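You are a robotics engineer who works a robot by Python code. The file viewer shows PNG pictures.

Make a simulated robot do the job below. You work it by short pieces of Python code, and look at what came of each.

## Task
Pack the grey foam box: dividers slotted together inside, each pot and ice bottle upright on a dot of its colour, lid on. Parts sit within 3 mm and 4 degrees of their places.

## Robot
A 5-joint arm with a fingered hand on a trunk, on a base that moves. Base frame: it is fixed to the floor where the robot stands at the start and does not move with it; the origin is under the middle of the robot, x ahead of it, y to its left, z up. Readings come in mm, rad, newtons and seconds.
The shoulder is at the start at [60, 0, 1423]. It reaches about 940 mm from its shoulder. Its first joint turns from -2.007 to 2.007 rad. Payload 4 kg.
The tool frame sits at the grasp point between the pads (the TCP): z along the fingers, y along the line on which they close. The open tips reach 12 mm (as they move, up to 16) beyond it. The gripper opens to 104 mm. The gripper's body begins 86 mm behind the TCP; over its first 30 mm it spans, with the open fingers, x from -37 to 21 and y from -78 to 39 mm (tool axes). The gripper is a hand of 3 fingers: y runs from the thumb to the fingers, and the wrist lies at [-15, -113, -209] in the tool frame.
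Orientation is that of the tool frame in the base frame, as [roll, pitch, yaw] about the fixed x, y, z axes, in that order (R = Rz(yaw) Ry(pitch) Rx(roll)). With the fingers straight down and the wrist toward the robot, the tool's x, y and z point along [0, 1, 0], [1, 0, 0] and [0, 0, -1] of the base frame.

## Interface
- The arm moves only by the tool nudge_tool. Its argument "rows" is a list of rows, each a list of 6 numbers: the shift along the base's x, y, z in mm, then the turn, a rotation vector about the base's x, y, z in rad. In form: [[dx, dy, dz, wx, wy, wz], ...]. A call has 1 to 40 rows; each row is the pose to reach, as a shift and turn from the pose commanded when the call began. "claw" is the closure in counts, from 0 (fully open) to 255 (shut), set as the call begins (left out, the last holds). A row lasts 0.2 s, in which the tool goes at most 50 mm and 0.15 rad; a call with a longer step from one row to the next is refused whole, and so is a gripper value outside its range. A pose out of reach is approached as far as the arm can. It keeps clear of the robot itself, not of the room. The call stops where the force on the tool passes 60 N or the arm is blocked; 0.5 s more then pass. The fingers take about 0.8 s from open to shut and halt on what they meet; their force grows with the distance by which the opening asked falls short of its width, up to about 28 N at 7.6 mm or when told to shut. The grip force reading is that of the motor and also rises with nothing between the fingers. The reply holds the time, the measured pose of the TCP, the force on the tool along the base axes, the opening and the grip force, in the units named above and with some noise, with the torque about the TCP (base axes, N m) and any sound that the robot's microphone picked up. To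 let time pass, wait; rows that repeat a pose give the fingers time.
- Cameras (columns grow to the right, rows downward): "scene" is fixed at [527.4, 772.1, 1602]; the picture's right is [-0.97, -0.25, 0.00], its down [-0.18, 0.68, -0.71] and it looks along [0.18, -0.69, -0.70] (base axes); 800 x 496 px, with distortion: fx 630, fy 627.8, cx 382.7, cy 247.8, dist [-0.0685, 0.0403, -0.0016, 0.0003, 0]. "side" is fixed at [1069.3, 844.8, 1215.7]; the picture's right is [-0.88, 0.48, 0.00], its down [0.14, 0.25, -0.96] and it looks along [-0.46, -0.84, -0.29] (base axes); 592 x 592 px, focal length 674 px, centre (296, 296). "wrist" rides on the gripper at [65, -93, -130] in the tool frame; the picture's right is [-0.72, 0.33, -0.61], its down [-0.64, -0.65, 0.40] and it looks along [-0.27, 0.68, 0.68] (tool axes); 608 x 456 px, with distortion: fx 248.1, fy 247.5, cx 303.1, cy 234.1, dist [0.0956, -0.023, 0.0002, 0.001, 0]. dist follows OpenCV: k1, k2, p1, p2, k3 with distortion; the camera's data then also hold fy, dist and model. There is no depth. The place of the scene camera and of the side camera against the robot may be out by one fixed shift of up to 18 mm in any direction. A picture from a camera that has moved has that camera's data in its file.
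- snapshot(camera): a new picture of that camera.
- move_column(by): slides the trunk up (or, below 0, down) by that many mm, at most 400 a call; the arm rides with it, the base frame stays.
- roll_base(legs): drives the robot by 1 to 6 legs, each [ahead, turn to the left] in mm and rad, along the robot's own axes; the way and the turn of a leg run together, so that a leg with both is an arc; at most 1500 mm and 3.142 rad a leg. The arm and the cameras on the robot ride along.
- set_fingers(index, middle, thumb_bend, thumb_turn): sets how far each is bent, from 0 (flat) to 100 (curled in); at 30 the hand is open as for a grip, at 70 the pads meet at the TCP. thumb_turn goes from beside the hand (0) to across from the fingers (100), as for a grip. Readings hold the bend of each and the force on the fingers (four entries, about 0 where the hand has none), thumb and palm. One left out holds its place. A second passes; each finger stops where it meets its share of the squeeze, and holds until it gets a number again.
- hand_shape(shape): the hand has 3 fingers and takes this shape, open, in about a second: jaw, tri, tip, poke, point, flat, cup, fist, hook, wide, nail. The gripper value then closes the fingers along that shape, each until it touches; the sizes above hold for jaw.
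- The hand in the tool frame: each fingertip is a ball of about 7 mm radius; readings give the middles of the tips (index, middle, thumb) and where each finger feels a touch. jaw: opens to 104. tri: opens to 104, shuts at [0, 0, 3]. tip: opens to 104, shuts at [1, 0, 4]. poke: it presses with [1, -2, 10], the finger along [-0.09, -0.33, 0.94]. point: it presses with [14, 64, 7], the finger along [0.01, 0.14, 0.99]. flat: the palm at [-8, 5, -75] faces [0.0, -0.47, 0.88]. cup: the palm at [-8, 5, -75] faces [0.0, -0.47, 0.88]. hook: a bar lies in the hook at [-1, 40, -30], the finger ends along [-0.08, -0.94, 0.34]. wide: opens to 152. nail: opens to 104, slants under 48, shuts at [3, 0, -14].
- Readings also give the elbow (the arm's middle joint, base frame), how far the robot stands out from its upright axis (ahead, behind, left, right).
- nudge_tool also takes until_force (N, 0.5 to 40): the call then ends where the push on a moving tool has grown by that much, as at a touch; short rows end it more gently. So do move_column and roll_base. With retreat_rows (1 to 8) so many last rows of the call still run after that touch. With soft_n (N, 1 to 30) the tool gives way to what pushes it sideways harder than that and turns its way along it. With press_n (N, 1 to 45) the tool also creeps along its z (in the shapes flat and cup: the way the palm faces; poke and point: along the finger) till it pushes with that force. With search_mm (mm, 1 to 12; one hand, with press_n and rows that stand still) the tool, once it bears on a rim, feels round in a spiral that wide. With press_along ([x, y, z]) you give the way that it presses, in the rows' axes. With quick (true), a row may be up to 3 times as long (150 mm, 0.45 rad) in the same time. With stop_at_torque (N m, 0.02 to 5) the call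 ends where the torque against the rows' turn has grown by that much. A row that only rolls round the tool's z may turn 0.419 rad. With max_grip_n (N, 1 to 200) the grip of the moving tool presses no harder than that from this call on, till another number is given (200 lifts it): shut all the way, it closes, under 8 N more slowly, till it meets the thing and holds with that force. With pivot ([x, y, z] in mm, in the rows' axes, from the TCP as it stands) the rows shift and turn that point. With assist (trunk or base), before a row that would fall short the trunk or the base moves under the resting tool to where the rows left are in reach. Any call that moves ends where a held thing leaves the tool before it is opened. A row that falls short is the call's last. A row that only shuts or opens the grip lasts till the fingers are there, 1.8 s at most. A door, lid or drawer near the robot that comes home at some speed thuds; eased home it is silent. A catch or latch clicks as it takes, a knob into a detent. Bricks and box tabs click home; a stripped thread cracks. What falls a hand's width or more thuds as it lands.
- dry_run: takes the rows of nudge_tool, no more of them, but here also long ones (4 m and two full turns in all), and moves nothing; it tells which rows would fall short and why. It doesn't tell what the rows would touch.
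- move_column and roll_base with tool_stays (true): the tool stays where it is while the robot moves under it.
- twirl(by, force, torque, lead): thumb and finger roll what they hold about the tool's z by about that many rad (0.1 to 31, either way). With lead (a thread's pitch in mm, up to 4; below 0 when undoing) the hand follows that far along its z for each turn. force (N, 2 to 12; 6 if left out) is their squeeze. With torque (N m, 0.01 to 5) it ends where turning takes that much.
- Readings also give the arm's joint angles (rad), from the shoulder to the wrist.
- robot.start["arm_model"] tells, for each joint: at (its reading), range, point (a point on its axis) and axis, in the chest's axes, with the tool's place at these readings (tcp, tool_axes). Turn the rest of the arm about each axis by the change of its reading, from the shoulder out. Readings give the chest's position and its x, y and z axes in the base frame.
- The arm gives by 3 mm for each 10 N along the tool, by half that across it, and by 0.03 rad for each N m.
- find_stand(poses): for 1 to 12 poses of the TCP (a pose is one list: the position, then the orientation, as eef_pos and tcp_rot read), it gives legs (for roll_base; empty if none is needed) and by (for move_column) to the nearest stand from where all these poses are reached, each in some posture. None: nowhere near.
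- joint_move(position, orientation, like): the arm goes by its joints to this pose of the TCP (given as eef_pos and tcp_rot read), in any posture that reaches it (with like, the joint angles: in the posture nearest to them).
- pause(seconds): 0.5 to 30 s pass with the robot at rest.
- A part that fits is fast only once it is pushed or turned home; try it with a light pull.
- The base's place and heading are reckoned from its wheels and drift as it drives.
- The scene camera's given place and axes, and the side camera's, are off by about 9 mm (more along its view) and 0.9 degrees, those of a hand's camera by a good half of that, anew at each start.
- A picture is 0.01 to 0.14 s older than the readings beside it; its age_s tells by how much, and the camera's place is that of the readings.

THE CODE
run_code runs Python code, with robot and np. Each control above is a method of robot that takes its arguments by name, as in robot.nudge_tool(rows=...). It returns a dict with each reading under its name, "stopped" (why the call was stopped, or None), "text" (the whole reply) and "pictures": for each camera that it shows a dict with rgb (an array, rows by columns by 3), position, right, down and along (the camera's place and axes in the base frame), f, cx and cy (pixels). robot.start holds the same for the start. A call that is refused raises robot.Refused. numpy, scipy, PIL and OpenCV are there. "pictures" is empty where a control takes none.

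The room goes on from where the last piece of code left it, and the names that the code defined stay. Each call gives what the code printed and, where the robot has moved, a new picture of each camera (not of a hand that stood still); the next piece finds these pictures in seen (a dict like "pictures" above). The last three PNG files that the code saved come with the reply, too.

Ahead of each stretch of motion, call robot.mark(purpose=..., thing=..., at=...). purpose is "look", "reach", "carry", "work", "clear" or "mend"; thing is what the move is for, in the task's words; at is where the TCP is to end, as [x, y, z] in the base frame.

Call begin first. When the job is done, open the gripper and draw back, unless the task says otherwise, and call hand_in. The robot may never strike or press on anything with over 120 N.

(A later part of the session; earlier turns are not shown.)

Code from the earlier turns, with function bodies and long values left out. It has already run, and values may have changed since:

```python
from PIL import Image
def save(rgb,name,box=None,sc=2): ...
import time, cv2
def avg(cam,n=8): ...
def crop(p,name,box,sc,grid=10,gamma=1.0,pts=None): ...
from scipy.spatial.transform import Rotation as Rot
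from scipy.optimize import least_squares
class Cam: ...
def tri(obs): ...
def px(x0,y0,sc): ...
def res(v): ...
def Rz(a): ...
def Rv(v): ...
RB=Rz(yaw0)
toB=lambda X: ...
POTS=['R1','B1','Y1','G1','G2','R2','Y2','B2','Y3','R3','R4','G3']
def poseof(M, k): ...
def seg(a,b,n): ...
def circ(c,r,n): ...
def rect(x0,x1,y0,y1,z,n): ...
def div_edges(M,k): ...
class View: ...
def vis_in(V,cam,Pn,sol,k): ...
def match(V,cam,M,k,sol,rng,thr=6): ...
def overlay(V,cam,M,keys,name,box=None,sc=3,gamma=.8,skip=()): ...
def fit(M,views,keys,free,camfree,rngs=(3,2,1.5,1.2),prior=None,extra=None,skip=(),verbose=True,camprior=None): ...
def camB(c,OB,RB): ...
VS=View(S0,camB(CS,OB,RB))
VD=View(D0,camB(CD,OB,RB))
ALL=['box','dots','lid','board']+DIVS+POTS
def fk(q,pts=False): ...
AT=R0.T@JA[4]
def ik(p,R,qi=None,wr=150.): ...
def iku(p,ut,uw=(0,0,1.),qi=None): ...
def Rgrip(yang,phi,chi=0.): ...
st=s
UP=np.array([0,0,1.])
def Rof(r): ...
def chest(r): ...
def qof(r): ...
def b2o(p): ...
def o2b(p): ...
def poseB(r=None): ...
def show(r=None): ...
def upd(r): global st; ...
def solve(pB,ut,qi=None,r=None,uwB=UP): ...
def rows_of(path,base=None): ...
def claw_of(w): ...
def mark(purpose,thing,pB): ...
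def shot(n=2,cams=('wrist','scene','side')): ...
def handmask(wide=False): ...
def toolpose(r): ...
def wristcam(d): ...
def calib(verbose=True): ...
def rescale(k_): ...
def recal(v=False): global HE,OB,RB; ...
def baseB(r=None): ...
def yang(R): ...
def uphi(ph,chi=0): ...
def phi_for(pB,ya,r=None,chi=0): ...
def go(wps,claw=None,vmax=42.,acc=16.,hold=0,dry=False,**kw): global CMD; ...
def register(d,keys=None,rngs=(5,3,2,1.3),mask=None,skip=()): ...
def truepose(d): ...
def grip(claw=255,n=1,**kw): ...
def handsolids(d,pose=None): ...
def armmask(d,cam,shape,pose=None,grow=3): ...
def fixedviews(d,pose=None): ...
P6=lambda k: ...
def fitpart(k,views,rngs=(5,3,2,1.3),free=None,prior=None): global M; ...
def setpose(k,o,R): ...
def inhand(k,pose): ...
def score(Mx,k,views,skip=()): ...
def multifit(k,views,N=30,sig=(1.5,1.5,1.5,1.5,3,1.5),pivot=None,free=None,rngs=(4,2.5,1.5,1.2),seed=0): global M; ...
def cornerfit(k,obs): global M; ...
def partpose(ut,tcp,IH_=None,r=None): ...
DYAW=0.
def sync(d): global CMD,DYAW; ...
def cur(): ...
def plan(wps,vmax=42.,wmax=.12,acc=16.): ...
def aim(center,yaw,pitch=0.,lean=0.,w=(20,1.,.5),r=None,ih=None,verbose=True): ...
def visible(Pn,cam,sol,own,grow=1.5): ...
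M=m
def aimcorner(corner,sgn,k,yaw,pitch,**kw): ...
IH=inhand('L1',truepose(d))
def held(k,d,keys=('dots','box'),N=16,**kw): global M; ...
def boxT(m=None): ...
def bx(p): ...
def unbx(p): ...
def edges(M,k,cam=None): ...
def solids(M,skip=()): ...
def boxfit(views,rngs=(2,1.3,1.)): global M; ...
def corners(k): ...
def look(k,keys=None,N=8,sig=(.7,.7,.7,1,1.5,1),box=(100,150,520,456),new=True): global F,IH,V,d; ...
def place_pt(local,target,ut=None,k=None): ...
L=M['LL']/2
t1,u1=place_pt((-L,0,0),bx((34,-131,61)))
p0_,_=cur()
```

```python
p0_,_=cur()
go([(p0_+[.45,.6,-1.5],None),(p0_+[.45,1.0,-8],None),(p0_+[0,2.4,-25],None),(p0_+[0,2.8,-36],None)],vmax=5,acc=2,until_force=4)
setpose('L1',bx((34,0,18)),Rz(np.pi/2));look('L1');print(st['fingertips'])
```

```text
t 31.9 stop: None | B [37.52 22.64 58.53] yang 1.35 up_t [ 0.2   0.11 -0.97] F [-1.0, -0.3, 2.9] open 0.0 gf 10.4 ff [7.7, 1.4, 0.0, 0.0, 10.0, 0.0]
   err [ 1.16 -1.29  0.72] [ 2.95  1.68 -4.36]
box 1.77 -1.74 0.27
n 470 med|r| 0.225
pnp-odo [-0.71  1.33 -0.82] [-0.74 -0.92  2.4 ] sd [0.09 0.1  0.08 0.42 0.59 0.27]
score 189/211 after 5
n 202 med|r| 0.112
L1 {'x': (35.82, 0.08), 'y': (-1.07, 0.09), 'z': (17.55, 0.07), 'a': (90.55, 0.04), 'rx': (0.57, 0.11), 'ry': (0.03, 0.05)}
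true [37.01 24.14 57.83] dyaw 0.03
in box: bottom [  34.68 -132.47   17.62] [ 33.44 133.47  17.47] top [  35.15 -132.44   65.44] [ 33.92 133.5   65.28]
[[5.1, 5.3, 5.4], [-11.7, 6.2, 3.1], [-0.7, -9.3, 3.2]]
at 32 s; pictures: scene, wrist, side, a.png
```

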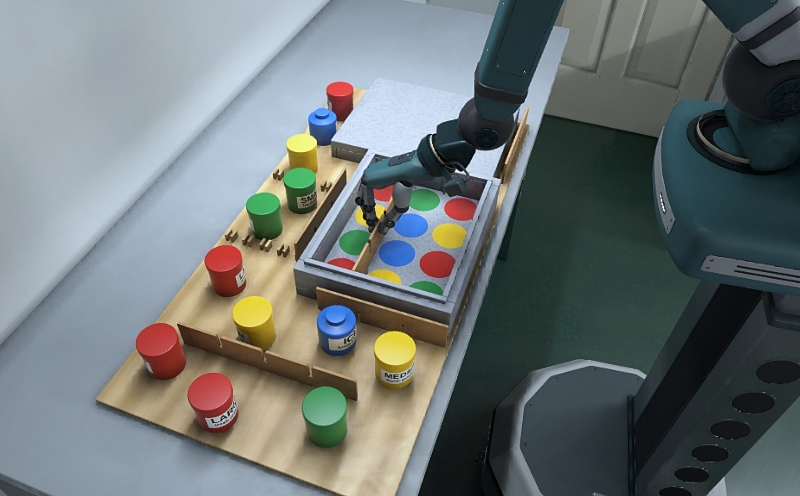

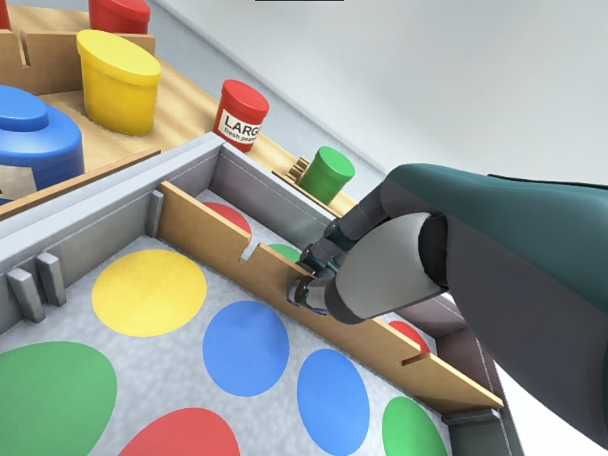

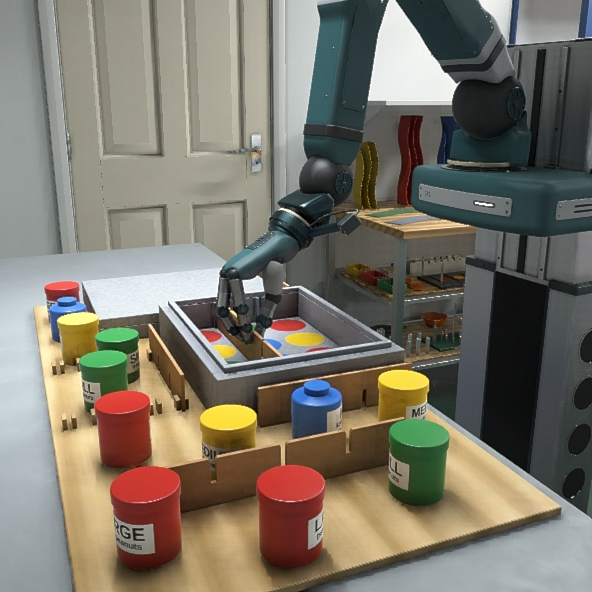

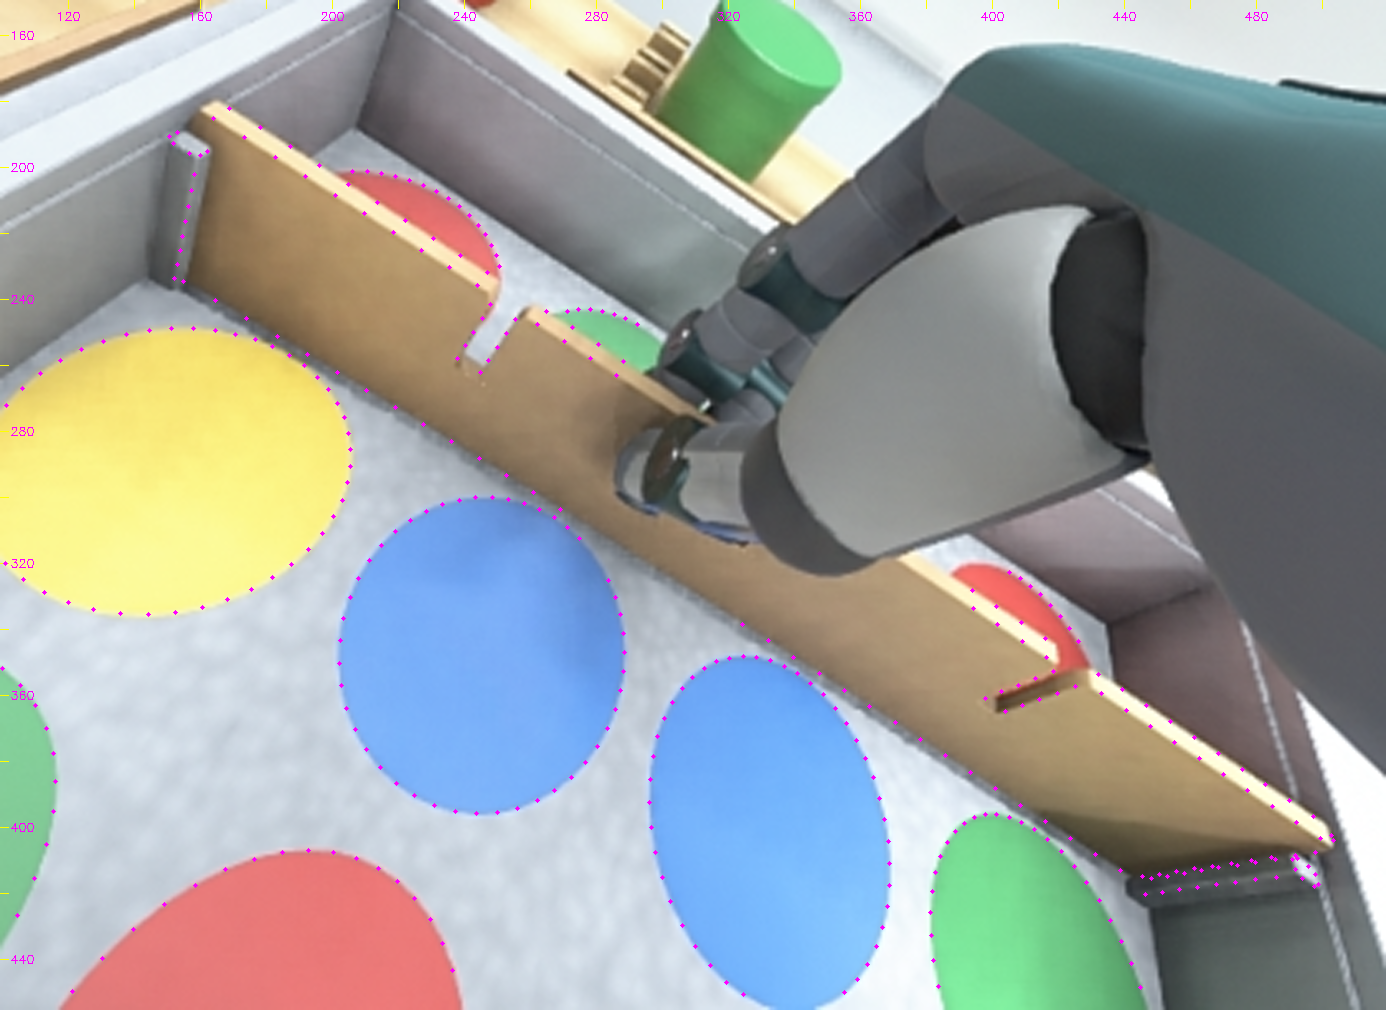

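```python
p0_,_=cur();mark('work','grey foam box',p0_+[-14,-22,1.3])
go([(p0_+[-1,-1,1.3],None),(p0_+[-14,-22,1.3],None)],vmax=7,acc=4)
M['box_x']-=12;M['box_y']-=21;d=shot()
def boxfind(d,N=12):
    global M
    Fv=fixedviews(d,poseB(d['st']));M0=dict(M);rs=np.random.RandomState(0);res=[]
    for i in range(N):
        m=dict(M0);z=rs.randn(3)*[2,2,.015]*(i>0);m['box_x']+=z[0];m['box_y']+=z[1];m['box_a']+=z[2]
        m,_=fit(m,Fv,['dots','box'],['box_x','box_y','box_a'],[],rngs=(5,3,2,1.2),verbose=False);sc=score(m,'box',Fv);res.append((sc[1]/sc[2]+score(m,'dots',Fv)[1]/score(m,'dots',Fv)[2],m))
        if res[-1][0]>1.5: break
    sc,M=max(res,key=lambda c:c[0]);print('score %.2f'%sc,end=' ');boxfit(Fv)
def inbox(k,x,y,a): setpose(k,bx((x,y,M['zf'])),Rz(a+M['box_a']))
inbox('L1',34,0,np.pi/2);boxfind(d);inbox('L1',34,0,np.pi/2);look('L1',new=False)
```

```text
t 33.5 stop: None | B [23.27  0.   58.82] yang -0.66 up_t [ 0.2   0.11 -0.97] F [1.7, -0.3, 0.4] open 0.0 gf 10.2 ff [6.9, 2.2, 0.1, 0.0, 8.6, 0.0]
   err [ 0.26 -2.14 -0.32] [-0.18 -0.1   0.76]
score 1.79 box -11.05 -23.75 3.09
box -11.05 -23.74 3.09
n 287 med|r| 0.208
pnp-odo [-0.61  3.03 -1.84] [-4.64 -2.12 -4.27] sd [0.14 0.13 0.11 0.52 0.83 0.52]
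score 172/200 after 32
n 177 med|r| 0.116
L1 {'x': (23.07, 0.13), 'y': (-22.9, 0.07), 'z': (17.5, 0.09), 'a': (93.26, 0.05), 'rx': (-0.3, 0.16), 'ry': (-0.0, 0.06)}
true [22.75  1.99 57.39] dyaw -0.52
in box: bottom [  34.5  -133.97   17.49] [ 33.73 131.97  17.5 ] top [  34.25 -133.97   65.31] [ 33.48 131.97  65.31]
at 33 s; pictures: scene, wrist, side, a.png
```

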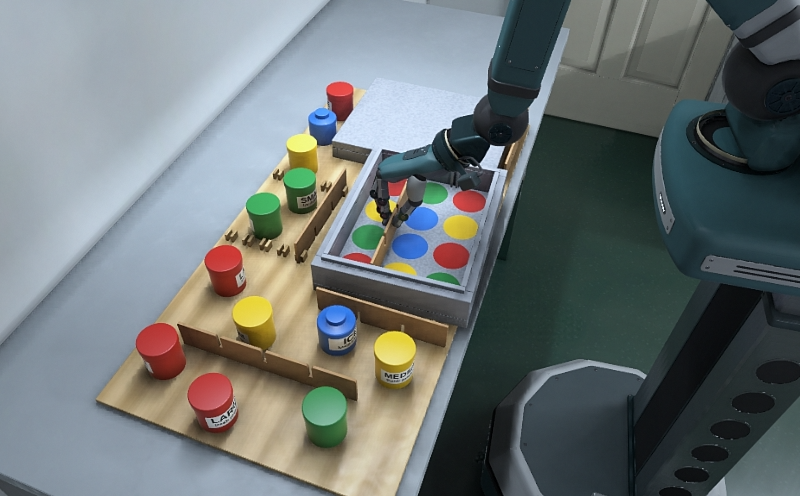

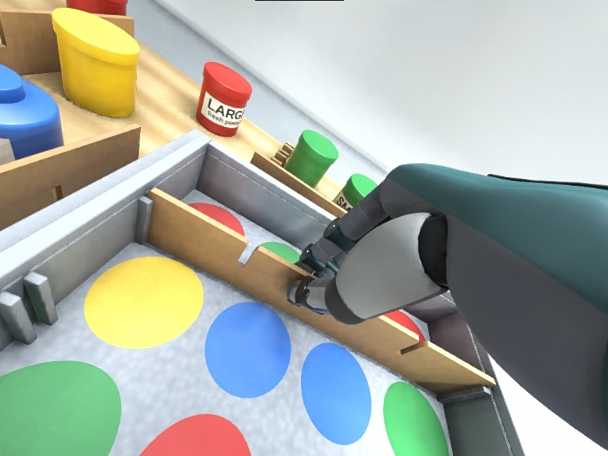

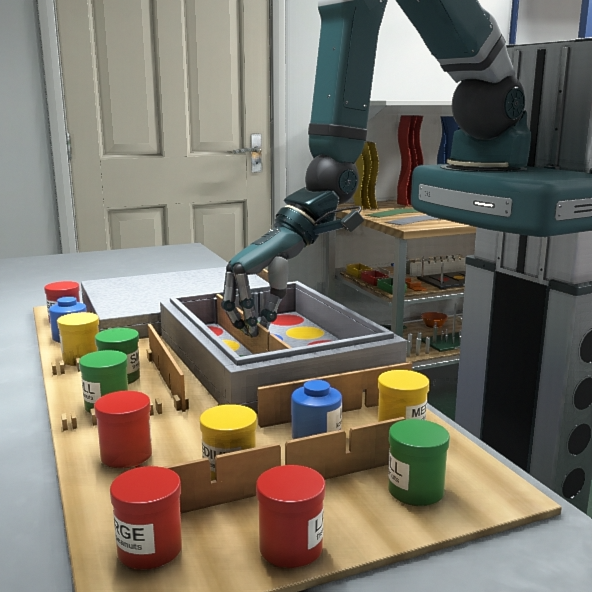

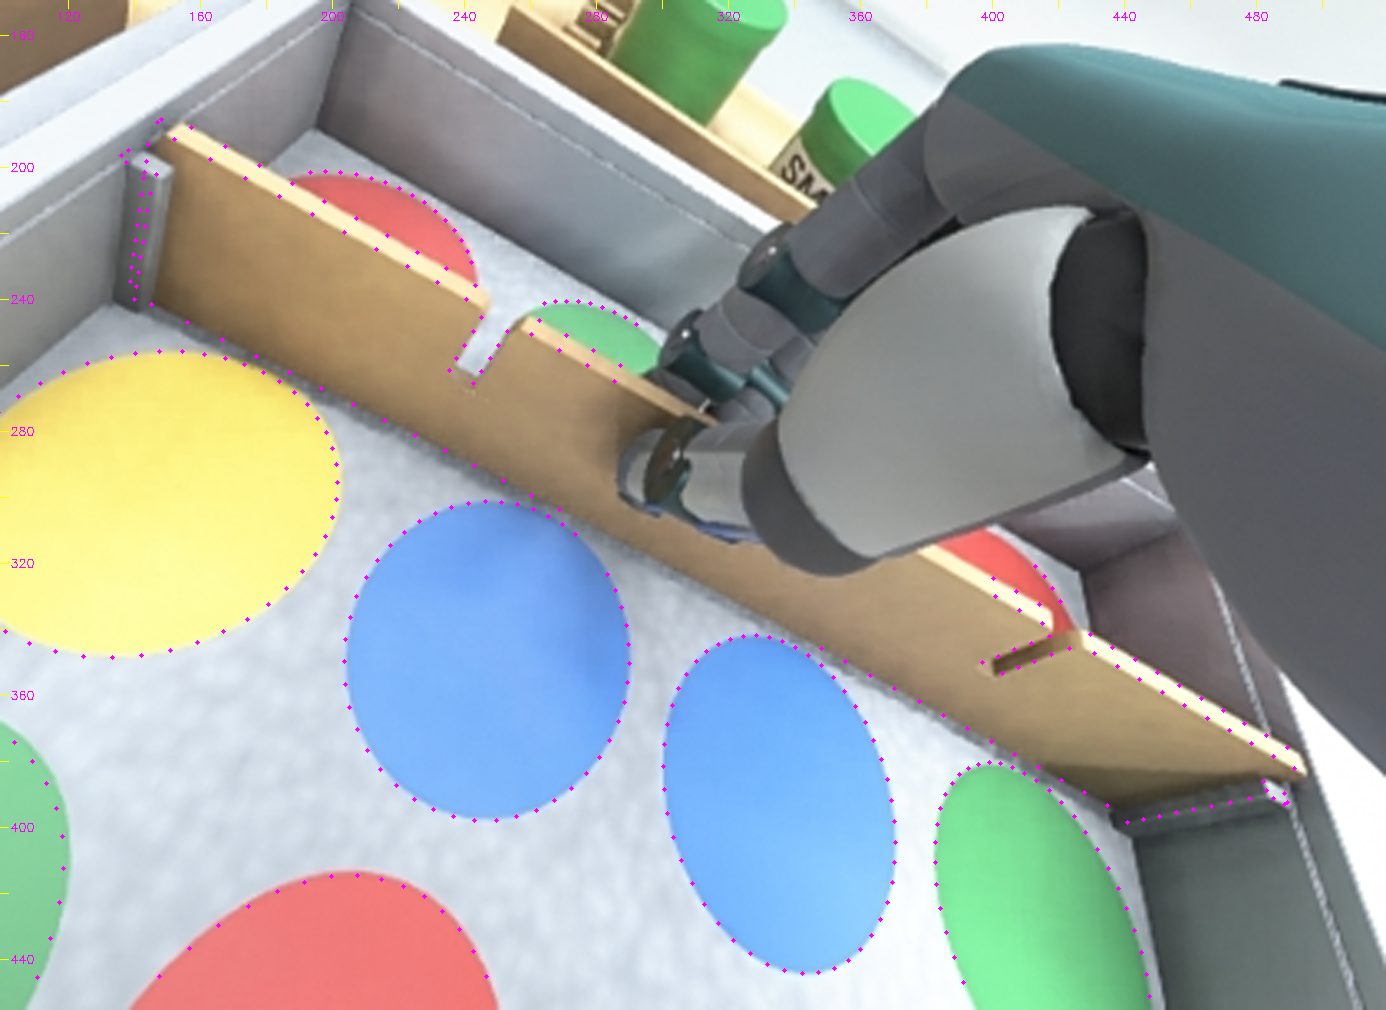

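```python
p0_,R0_=cur();mark('clear','long divider',(30,60,135))
r=grip(claw_of(16),1,max_grip_n=200)
go([(p0_+[0,0,32],None),((30,60,135),uphi(-5,-10))],vmax=30,acc=14)
mark('reach','second long divider',(30,60,135))
r=upd(robot.set_fingers(index=76,middle=76,thumb_bend=55));print(r['text'])
d=shot()
p,R=poseB();tp=np.array(st['fingertips'])@R.T+p
c=VD.cam.proj(p).astype(int);crop(d['side'],'b.png',(c[0]-70,c[1]-100,c[0]+60,c[1]+25),8,gamma=.7,pts=VD.cam.proj(tp))
c=VS.cam.proj(p).astype(int);crop(d['scene'],'c.png',(c[0]-60,c[1]-90,c[0]+70,c[1]+25),8,gamma=.7,pts=VS.cam.proj(tp))
```

```text
t 34.5 stop: None | B [23.27  0.   58.72] yang -0.66 up_t [ 0.2   0.11 -0.97] F [-0.9, -0.8, -0.2] open 16.4 gf 0.2 ff [0.0, 0.0, 0.0, 0.0, 0.0, 0.0]
t 36.5 stop: None | B [ 30.55  58.81 137.42] yang 25.62 up_t [-0.08  0.18 -0.98] F [-0.5, 0.1, 0.3] open 16.7 gf 0.1 ff [0.1, 0.0, 0.0, 0.1, 0.0, 0.0]
   err [ 0.55 -1.19  2.42] [ 7.66 -2.97 -5.5 ]
t 37.3 stop: None | B [ 30.31  59.19 137.21] yang 25.60 up_t [-0.08  0.18 -0.98] F [0.7, 0.2, -0.2] open 8.9 gf 0.0 ff [0.1, 0.1, 0.1, 0.0, 0.0, 0.0]
time: 37.3
eef_pos: [708.0, 130.6, 996.7]
tcp_rot: [2.962, 0.079, 1.891]
force: [0.7, 0.2, -0.2]
mean force: [-0.36, -0.15, 0.24]
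torque: [-0.03, -0.01, -0.01]
opening: 8.9
gripper_force: 0.0
shape: fingers
bend: [76.0, 76.0, 58.0, 100.0]
finger forces: [0.1, 0.1, 0.1, 0.0, 0.0, 0.0]
fingertips: [[4.6, -5.9, -4.6], [-10.4, -4.1, -6.9], [-1.3, -26.6, 3.5]]
joint angles: [-0.244, 0.445, 0.0, 2.318, 0.0, -0.45, -0.108]
elbow: [407.3, 42.1, 1499.4]
trunk travel left (down, up): [-721.0, 269.0]
robot x, y, heading: [174.8, -2.2, -0.002]
stands out: [577.0, 286.0, 326.0, 326.0]
chest position: [171.3, 1.0, 1207.2]
chest axes: [[1.0, 0.0025, 0.0], [-0.0025, 1.0, -0.0001], [0.0, 0.0001, 1.0]]
at 37 s; pictures: scene, wrist, side, b.png, c.png
```

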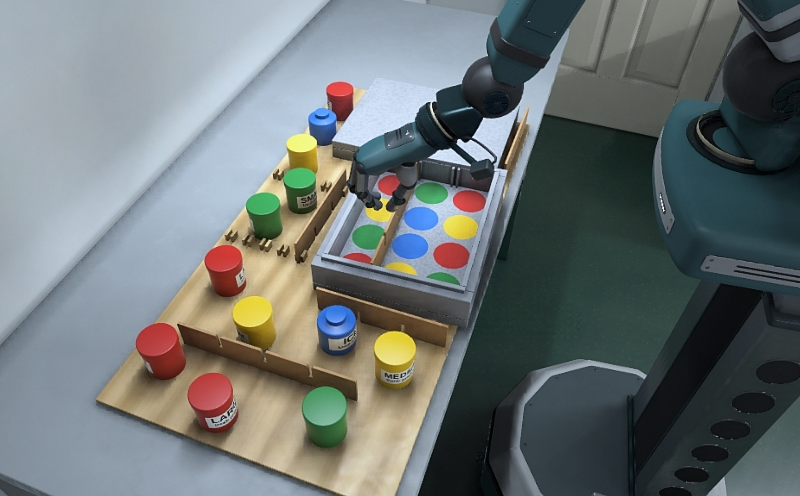

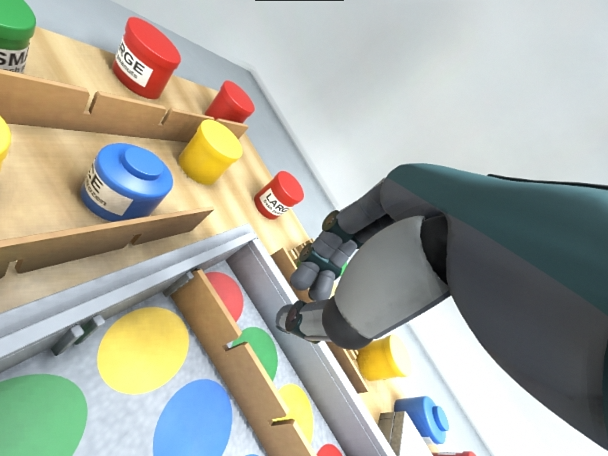

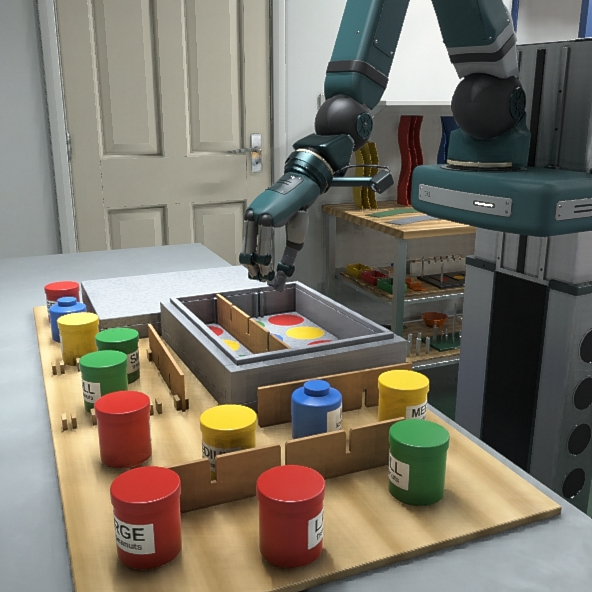

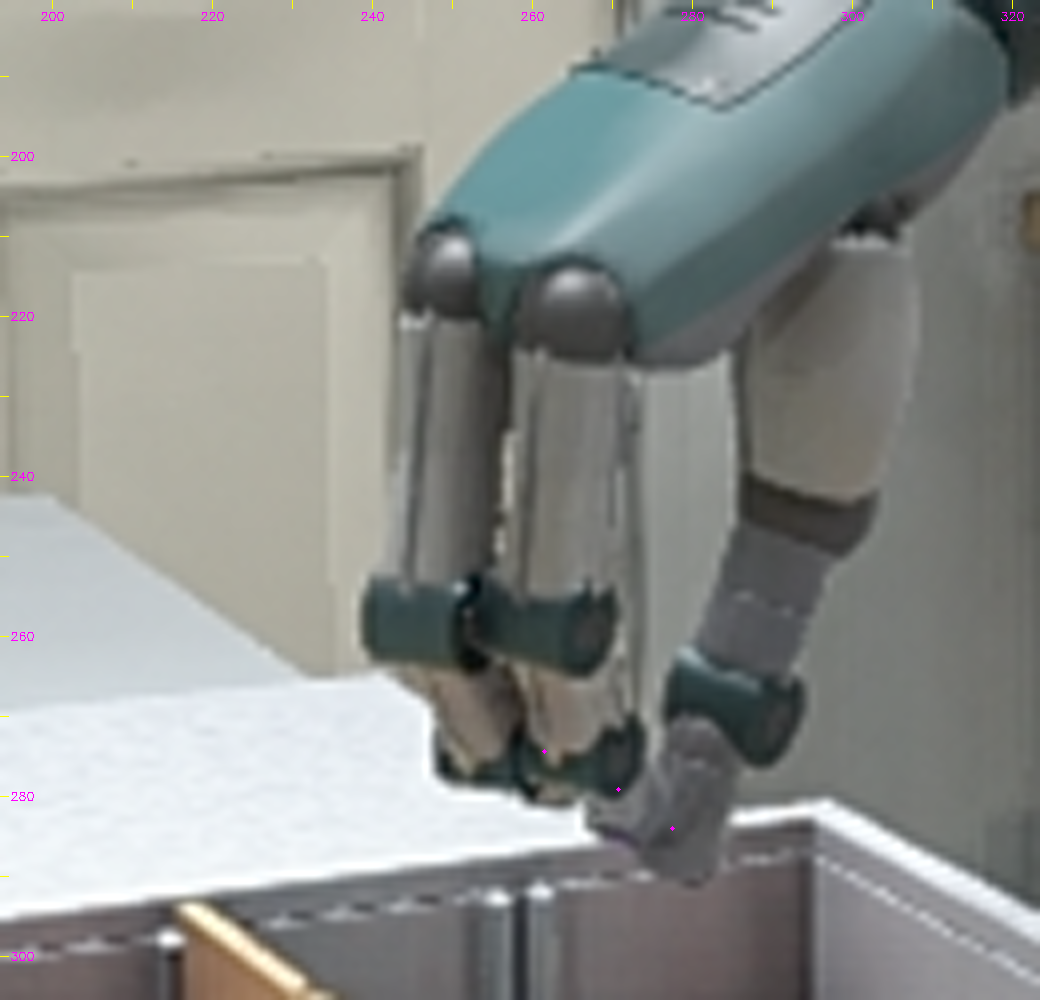

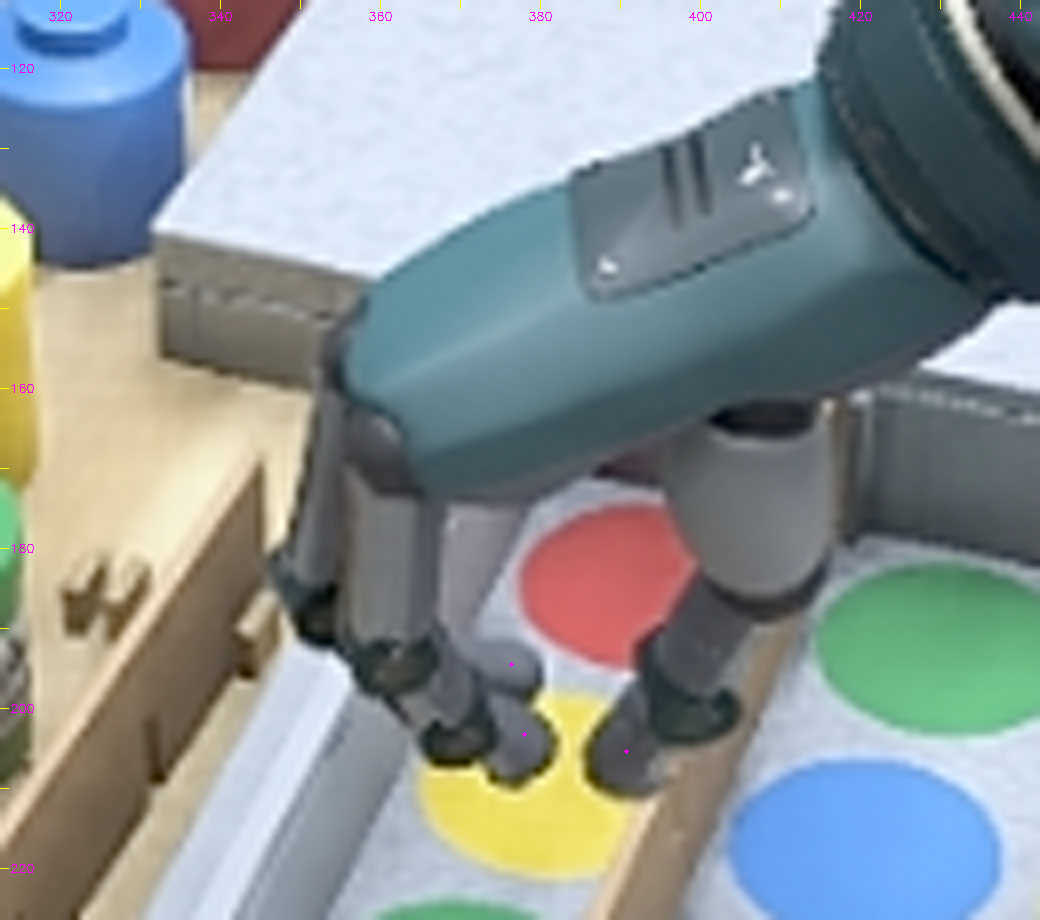

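```python
boxfit(fixedviews(d,poseB()));inbox('L1',34,0,np.pi/2)
V=register(d,['dots','box','ribs','L2','S1']+POTS);F=fixedviews(d);sync(d)
ks=['lid','S1','S2','S3','L2'];M,_=fit(M,[V]+F,ks,[k+c for k in ks for c in('_x','_y','_a')],[],rngs=(4,2.5,1.5,1.2))
for k in ks: print(k,np.array([M[k+'_x'],M[k+'_y'],np.degrees(M[k+'_a'])]))
overlay(F[0],VS.cam,M,ALL,'b.png',(280,60,550,360),4.5)
NT=np.array([.165,.916,-.358]);NT/=np.linalg.norm(NT);GT=np.array([-2.5,-13.4,-2.3])
def gripframe(nt):
    e=AT-(AT@nt)*nt;e/=np.linalg.norm(e);return np.c_[np.cross(nt,e),nt,e]   # along, normal, down (tool axes)
def Rplate(nang,rho,nt,lean=0):
    G=gripframe(nt);return Rz(np.radians(nang))@np.array([[0,1,0],[1,0,0],[0,0,-1.]]).T@Rv([np.radians(lean),0,0])@Rv([0,np.radians(rho),0])@G.T
def platepose(G,nang,nt=None,gt=None,r=None,lean=0):
    nt=NT if nt is None else nt;gt=GT if gt is None else gt
    def ev(rho):
        R=Rplate(nang,rho,nt,lean);p=np.array(G)-R@gt;a,b,q,e=solve(p,R.T@UP,r=r);return Rot.from_matrix(Rz(DYAW)@RB.T@b@R.T).as_rotvec()[2],p,R,q,e
    o=least_squares(lambda x:[ev(x[0])[0]*57],[-10.],method='lm');_,p,R,q,e=ev(o.x[0]);print('rho %.1f'%o.x[0],'tcp',p,'q',q,'e %.2f'%e,'res %.2f'%o.fun[0]);return p,R
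_hs=handsolids
def handsolids(d,pose=None):
    C,Rr=_hs(d,pose);t=np.array(d['st']['fingertips'])
    if t[0][1]<2:  # curled fingers
        p,R=pose or truepose(d);ch=lambda a,b,n:[np.array(a)+(np.array(b)-np.array(a))*k/(n-1) for k in range(n)]
        i,m=t[0],t[1];iD=i+[2,14,-7];mD=m+[-1,17,-2];iP=np.array([11,25,-33.]);mP=np.array([-10,36,-29.])
        S=ch(i,iD,4)+ch(iD,iP,5)+ch(iP,(12,28,-78),7)+ch(m,mD,4)+ch(mD,mP,5)+ch(mP,(-9,31,-79),7);C[:32]=np.array(S)@R.T+p
    return C,Rr
def clear(pose,tips,skip=(),top=4):
    C,Rr=handsolids({'st':{'fingertips':tips}},pose);B,Cy=solids(M,skip);out={}
    for c,R,h,n in B:
        q=abs((C-c)@R)-h;ds=np.linalg.norm(np.maximum(q,0),axis=1)+np.minimum(q.max(1),0)-Rr;i=ds.argmin();out[n]=min(out.get(n,(1e9,0)),(round(float(ds[i]),1),int(i)))
    for c,r,z0,z1,n in Cy:
        q=np.c_[np.linalg.norm(C[:,:2]-c,axis=1)-r,np.maximum(C[:,2]-z1,z0-C[:,2])];ds=np.linalg.norm(np.maximum(q,0),axis=1)+np.minimum(q.max(1),0)-Rr;i=ds.argmin();out[n]=min(out.get(n,(1e9,0)),(round(float(ds[i]),1),int(i)))
    return sorted(out.items(),key=lambda kv:kv[1])[:top]
TIPS_OPEN=[[4.6,-5.9,-4.6],[-10.4,-4.1,-6.9],[-1.3,-35.5,3.3]]
nang=np.degrees(M['L2_a'])+90;nv=Rz(np.radians(nang))[:,0]
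G=np.array([M['L2_x']-1,M['L2_y'],M['dh']-12])+1.5*nv;pg,Rg=platepose(G,nang)
print(clear((pg,Rg),TIPS_OPEN,top=6));print(np.array(TIPS_OPEN)@Rg.T+pg,Rg@[65,-93,-130]+pg,Rg@AT)
```

```text
box -11.18 -23.99 3.08
n 1171 med|r| 0.198
pnp-odo [-0.33  1.55 -0.93] [-0.51 -1.71  0.18] sd [0.07 0.05 0.09 0.16 0.34 0.11]
true [ 30.15  60.71 136.53] dyaw 0.04
n 1335 med|r| 0.174
lid [  54.03 -300.67   90.76]
S1 [-20.72 165.57   0.05]
S2 [146.43  -3.2   89.91]
S3 [-109.9  -313.51   92.33]
L2 [ 98.21 290.84   0.54]
rho -19.5 tcp [ 98.61 304.25  28.94] q [-0.59  1.12  1.17  0.42 -0.75] e 0.00 res 0.00
[('R4', (-4.1, 27)), ('L2', (1.0, 16)), ('Y2', (17.5, 32)), ('board', (26.3, 0)), ('B2', (51.2, 37)), ('G3', (59.1, 46))]
[[ 91.82 301.18  33.59]
 [105.94 301.31  39.44]
 [ 91.87 270.17  37.09]] [-13.69 275.19 156.69] [ 0.32  0.27 -0.91]
at 37 s; pictures: b.png
```

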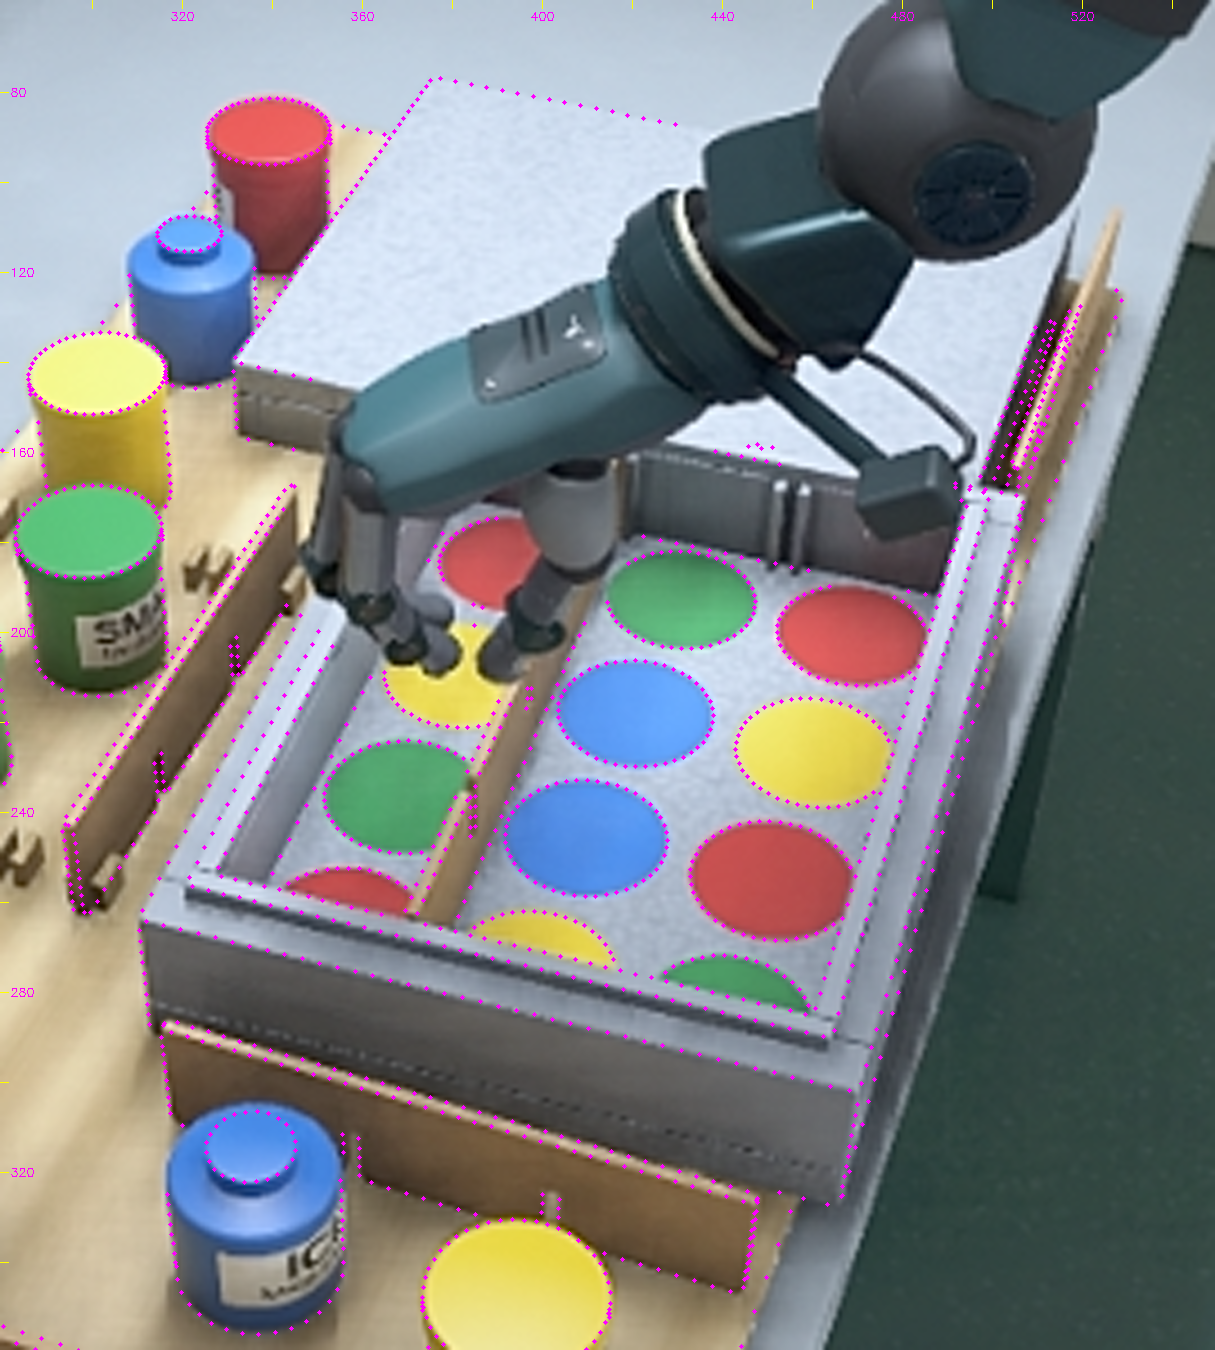

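```python
M.update(S3_x=-114.4,S3_y=-314.4,S3_a=1.563)
def drawhand(d,pose):
    C,Rr=handsolids(d,pose)
    for nm,cam,fn in(('side',VD.cam,'b.png'),('scene',VS.cam,'c.png')):
        c=cam.proj(pose[0]).astype(int);x0,y0=max(c[0]-60,0),max(c[1]-80,0);sc=8
        im=cv2.resize(np.clip(255*(d[nm]['rgb'][y0:c[1]+25,x0:c[0]+60]/255)**.7,0,255).astype(np.uint8),None,fx=sc,fy=sc,interpolation=cv2.INTER_CUBIC)
        for i in(0,3,8,15,16,19,24,31,32,36,43):
            uv=cam.proj(C[i]);z=((C[i]-cam.pos)@cam.R)[2];cv2.circle(im,tuple(int(v) for v in (uv-[x0,y0]+.5)*sc),int(cam.fx*Rr[i]/z*sc),(255,0,255) if i<16 else (0,255,255),1)
        Image.fromarray(im).save(fn);print(nm,x0,y0)
drawhand(d,truepose(d))
```

```text
side 204 202
scene 312 123
at 37 s; pictures: b.png, c.png
```

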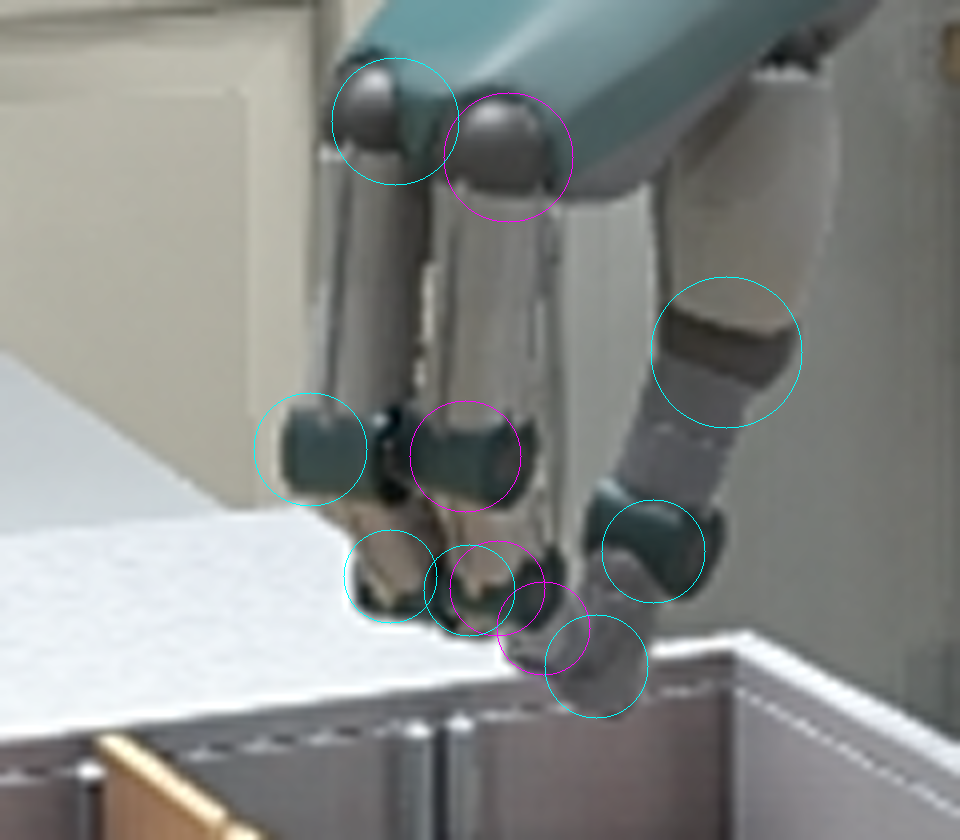

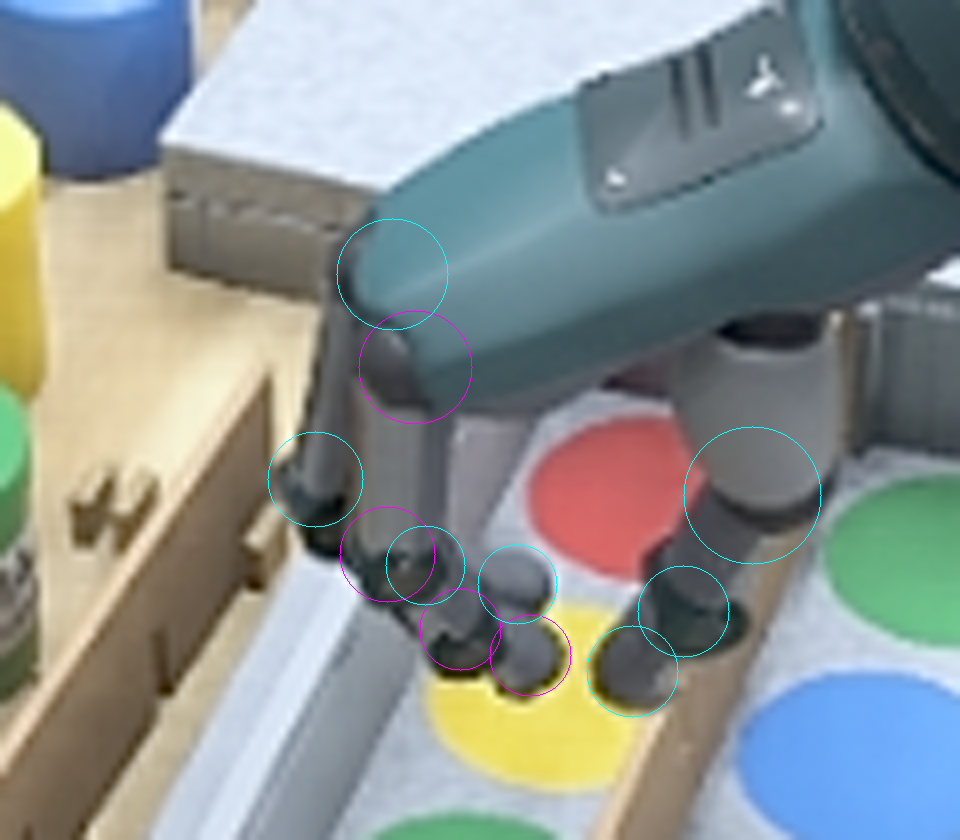

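```python
G=np.array([M['L2_x']-15,M['L2_y']-.14,M['dh']-12])+1.5*nv;pg,Rg=platepose(G,nang);print(clear((pg,Rg),TIPS_OPEN,top=4))
mark('reach','second long divider',pg)
r=upd(robot.set_fingers(thumb_bend=48));print(r['fingertips'])
ug=Rg.T@UP
go([((70,235,125),ug),(pg+[0,-2.5,34],ug)],vmax=36,acc=14)
d=shot();V=register(d,['L2','S1','board','box']+POTS);sync(d);F=fixedviews(d)
p,R=truepose(d);print('tips',np.array(st['fingertips'])@R.T+p,'normal',R@NT)
overlay(V,V.cam,M,ALL,'a.png',(0,0,608,456),2.4)
```

```text
rho -19.0 tcp [ 84.55 304.11  28.93] q [-0.6   1.09  1.23  0.4  -0.74] e 0.00 res 0.00
[('L2', (1.0, 16)), ('R4', (5.3, 26)), ('board', (26.3, 0)), ('Y2', (30.1, 32))]
t 38.2 stop: None | B [ 30.4   59.2  137.22] yang 25.60 up_t [-0.08  0.18 -0.98] F [-0.2, 0.0, 0.0] open 17.1 gf 0.1 ff [0.1, 0.0, 0.0, 0.0, 0.0, 0.1]
[[4.6, -5.9, -4.6], [-10.4, -4.1, -6.9], [-1.9, -36.9, 3.8]]
t 41.5 stop: None | B [ 85.46 300.05  63.24] yang 74.98 up_t [-0.28 -0.3  -0.91] F [0.0, -0.6, 0.2] open 17.1 gf 0.0 ff [0.0, 0.0, 0.0, 0.0, 0.1, 0.0]
   err [ 0.92 -1.55  0.31] [ 0.02 -2.38 -1.11]
n 344 med|r| 0.327
pnp-odo [ 1.78  0.31 -0.34] [5.63 2.48 2.78] sd [0.08 0.12 0.08 0.7  0.48 0.26]
true [ 86.84 301.39  62.8 ] dyaw 0.84
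tips [[ 80.09 298.3   67.5 ]
 [ 94.26 298.38  73.21]
 [ 80.44 265.72  70.95]] normal [-0.01  1.    0.01]
at 41 s; pictures: scene, wrist, side, a.png
```

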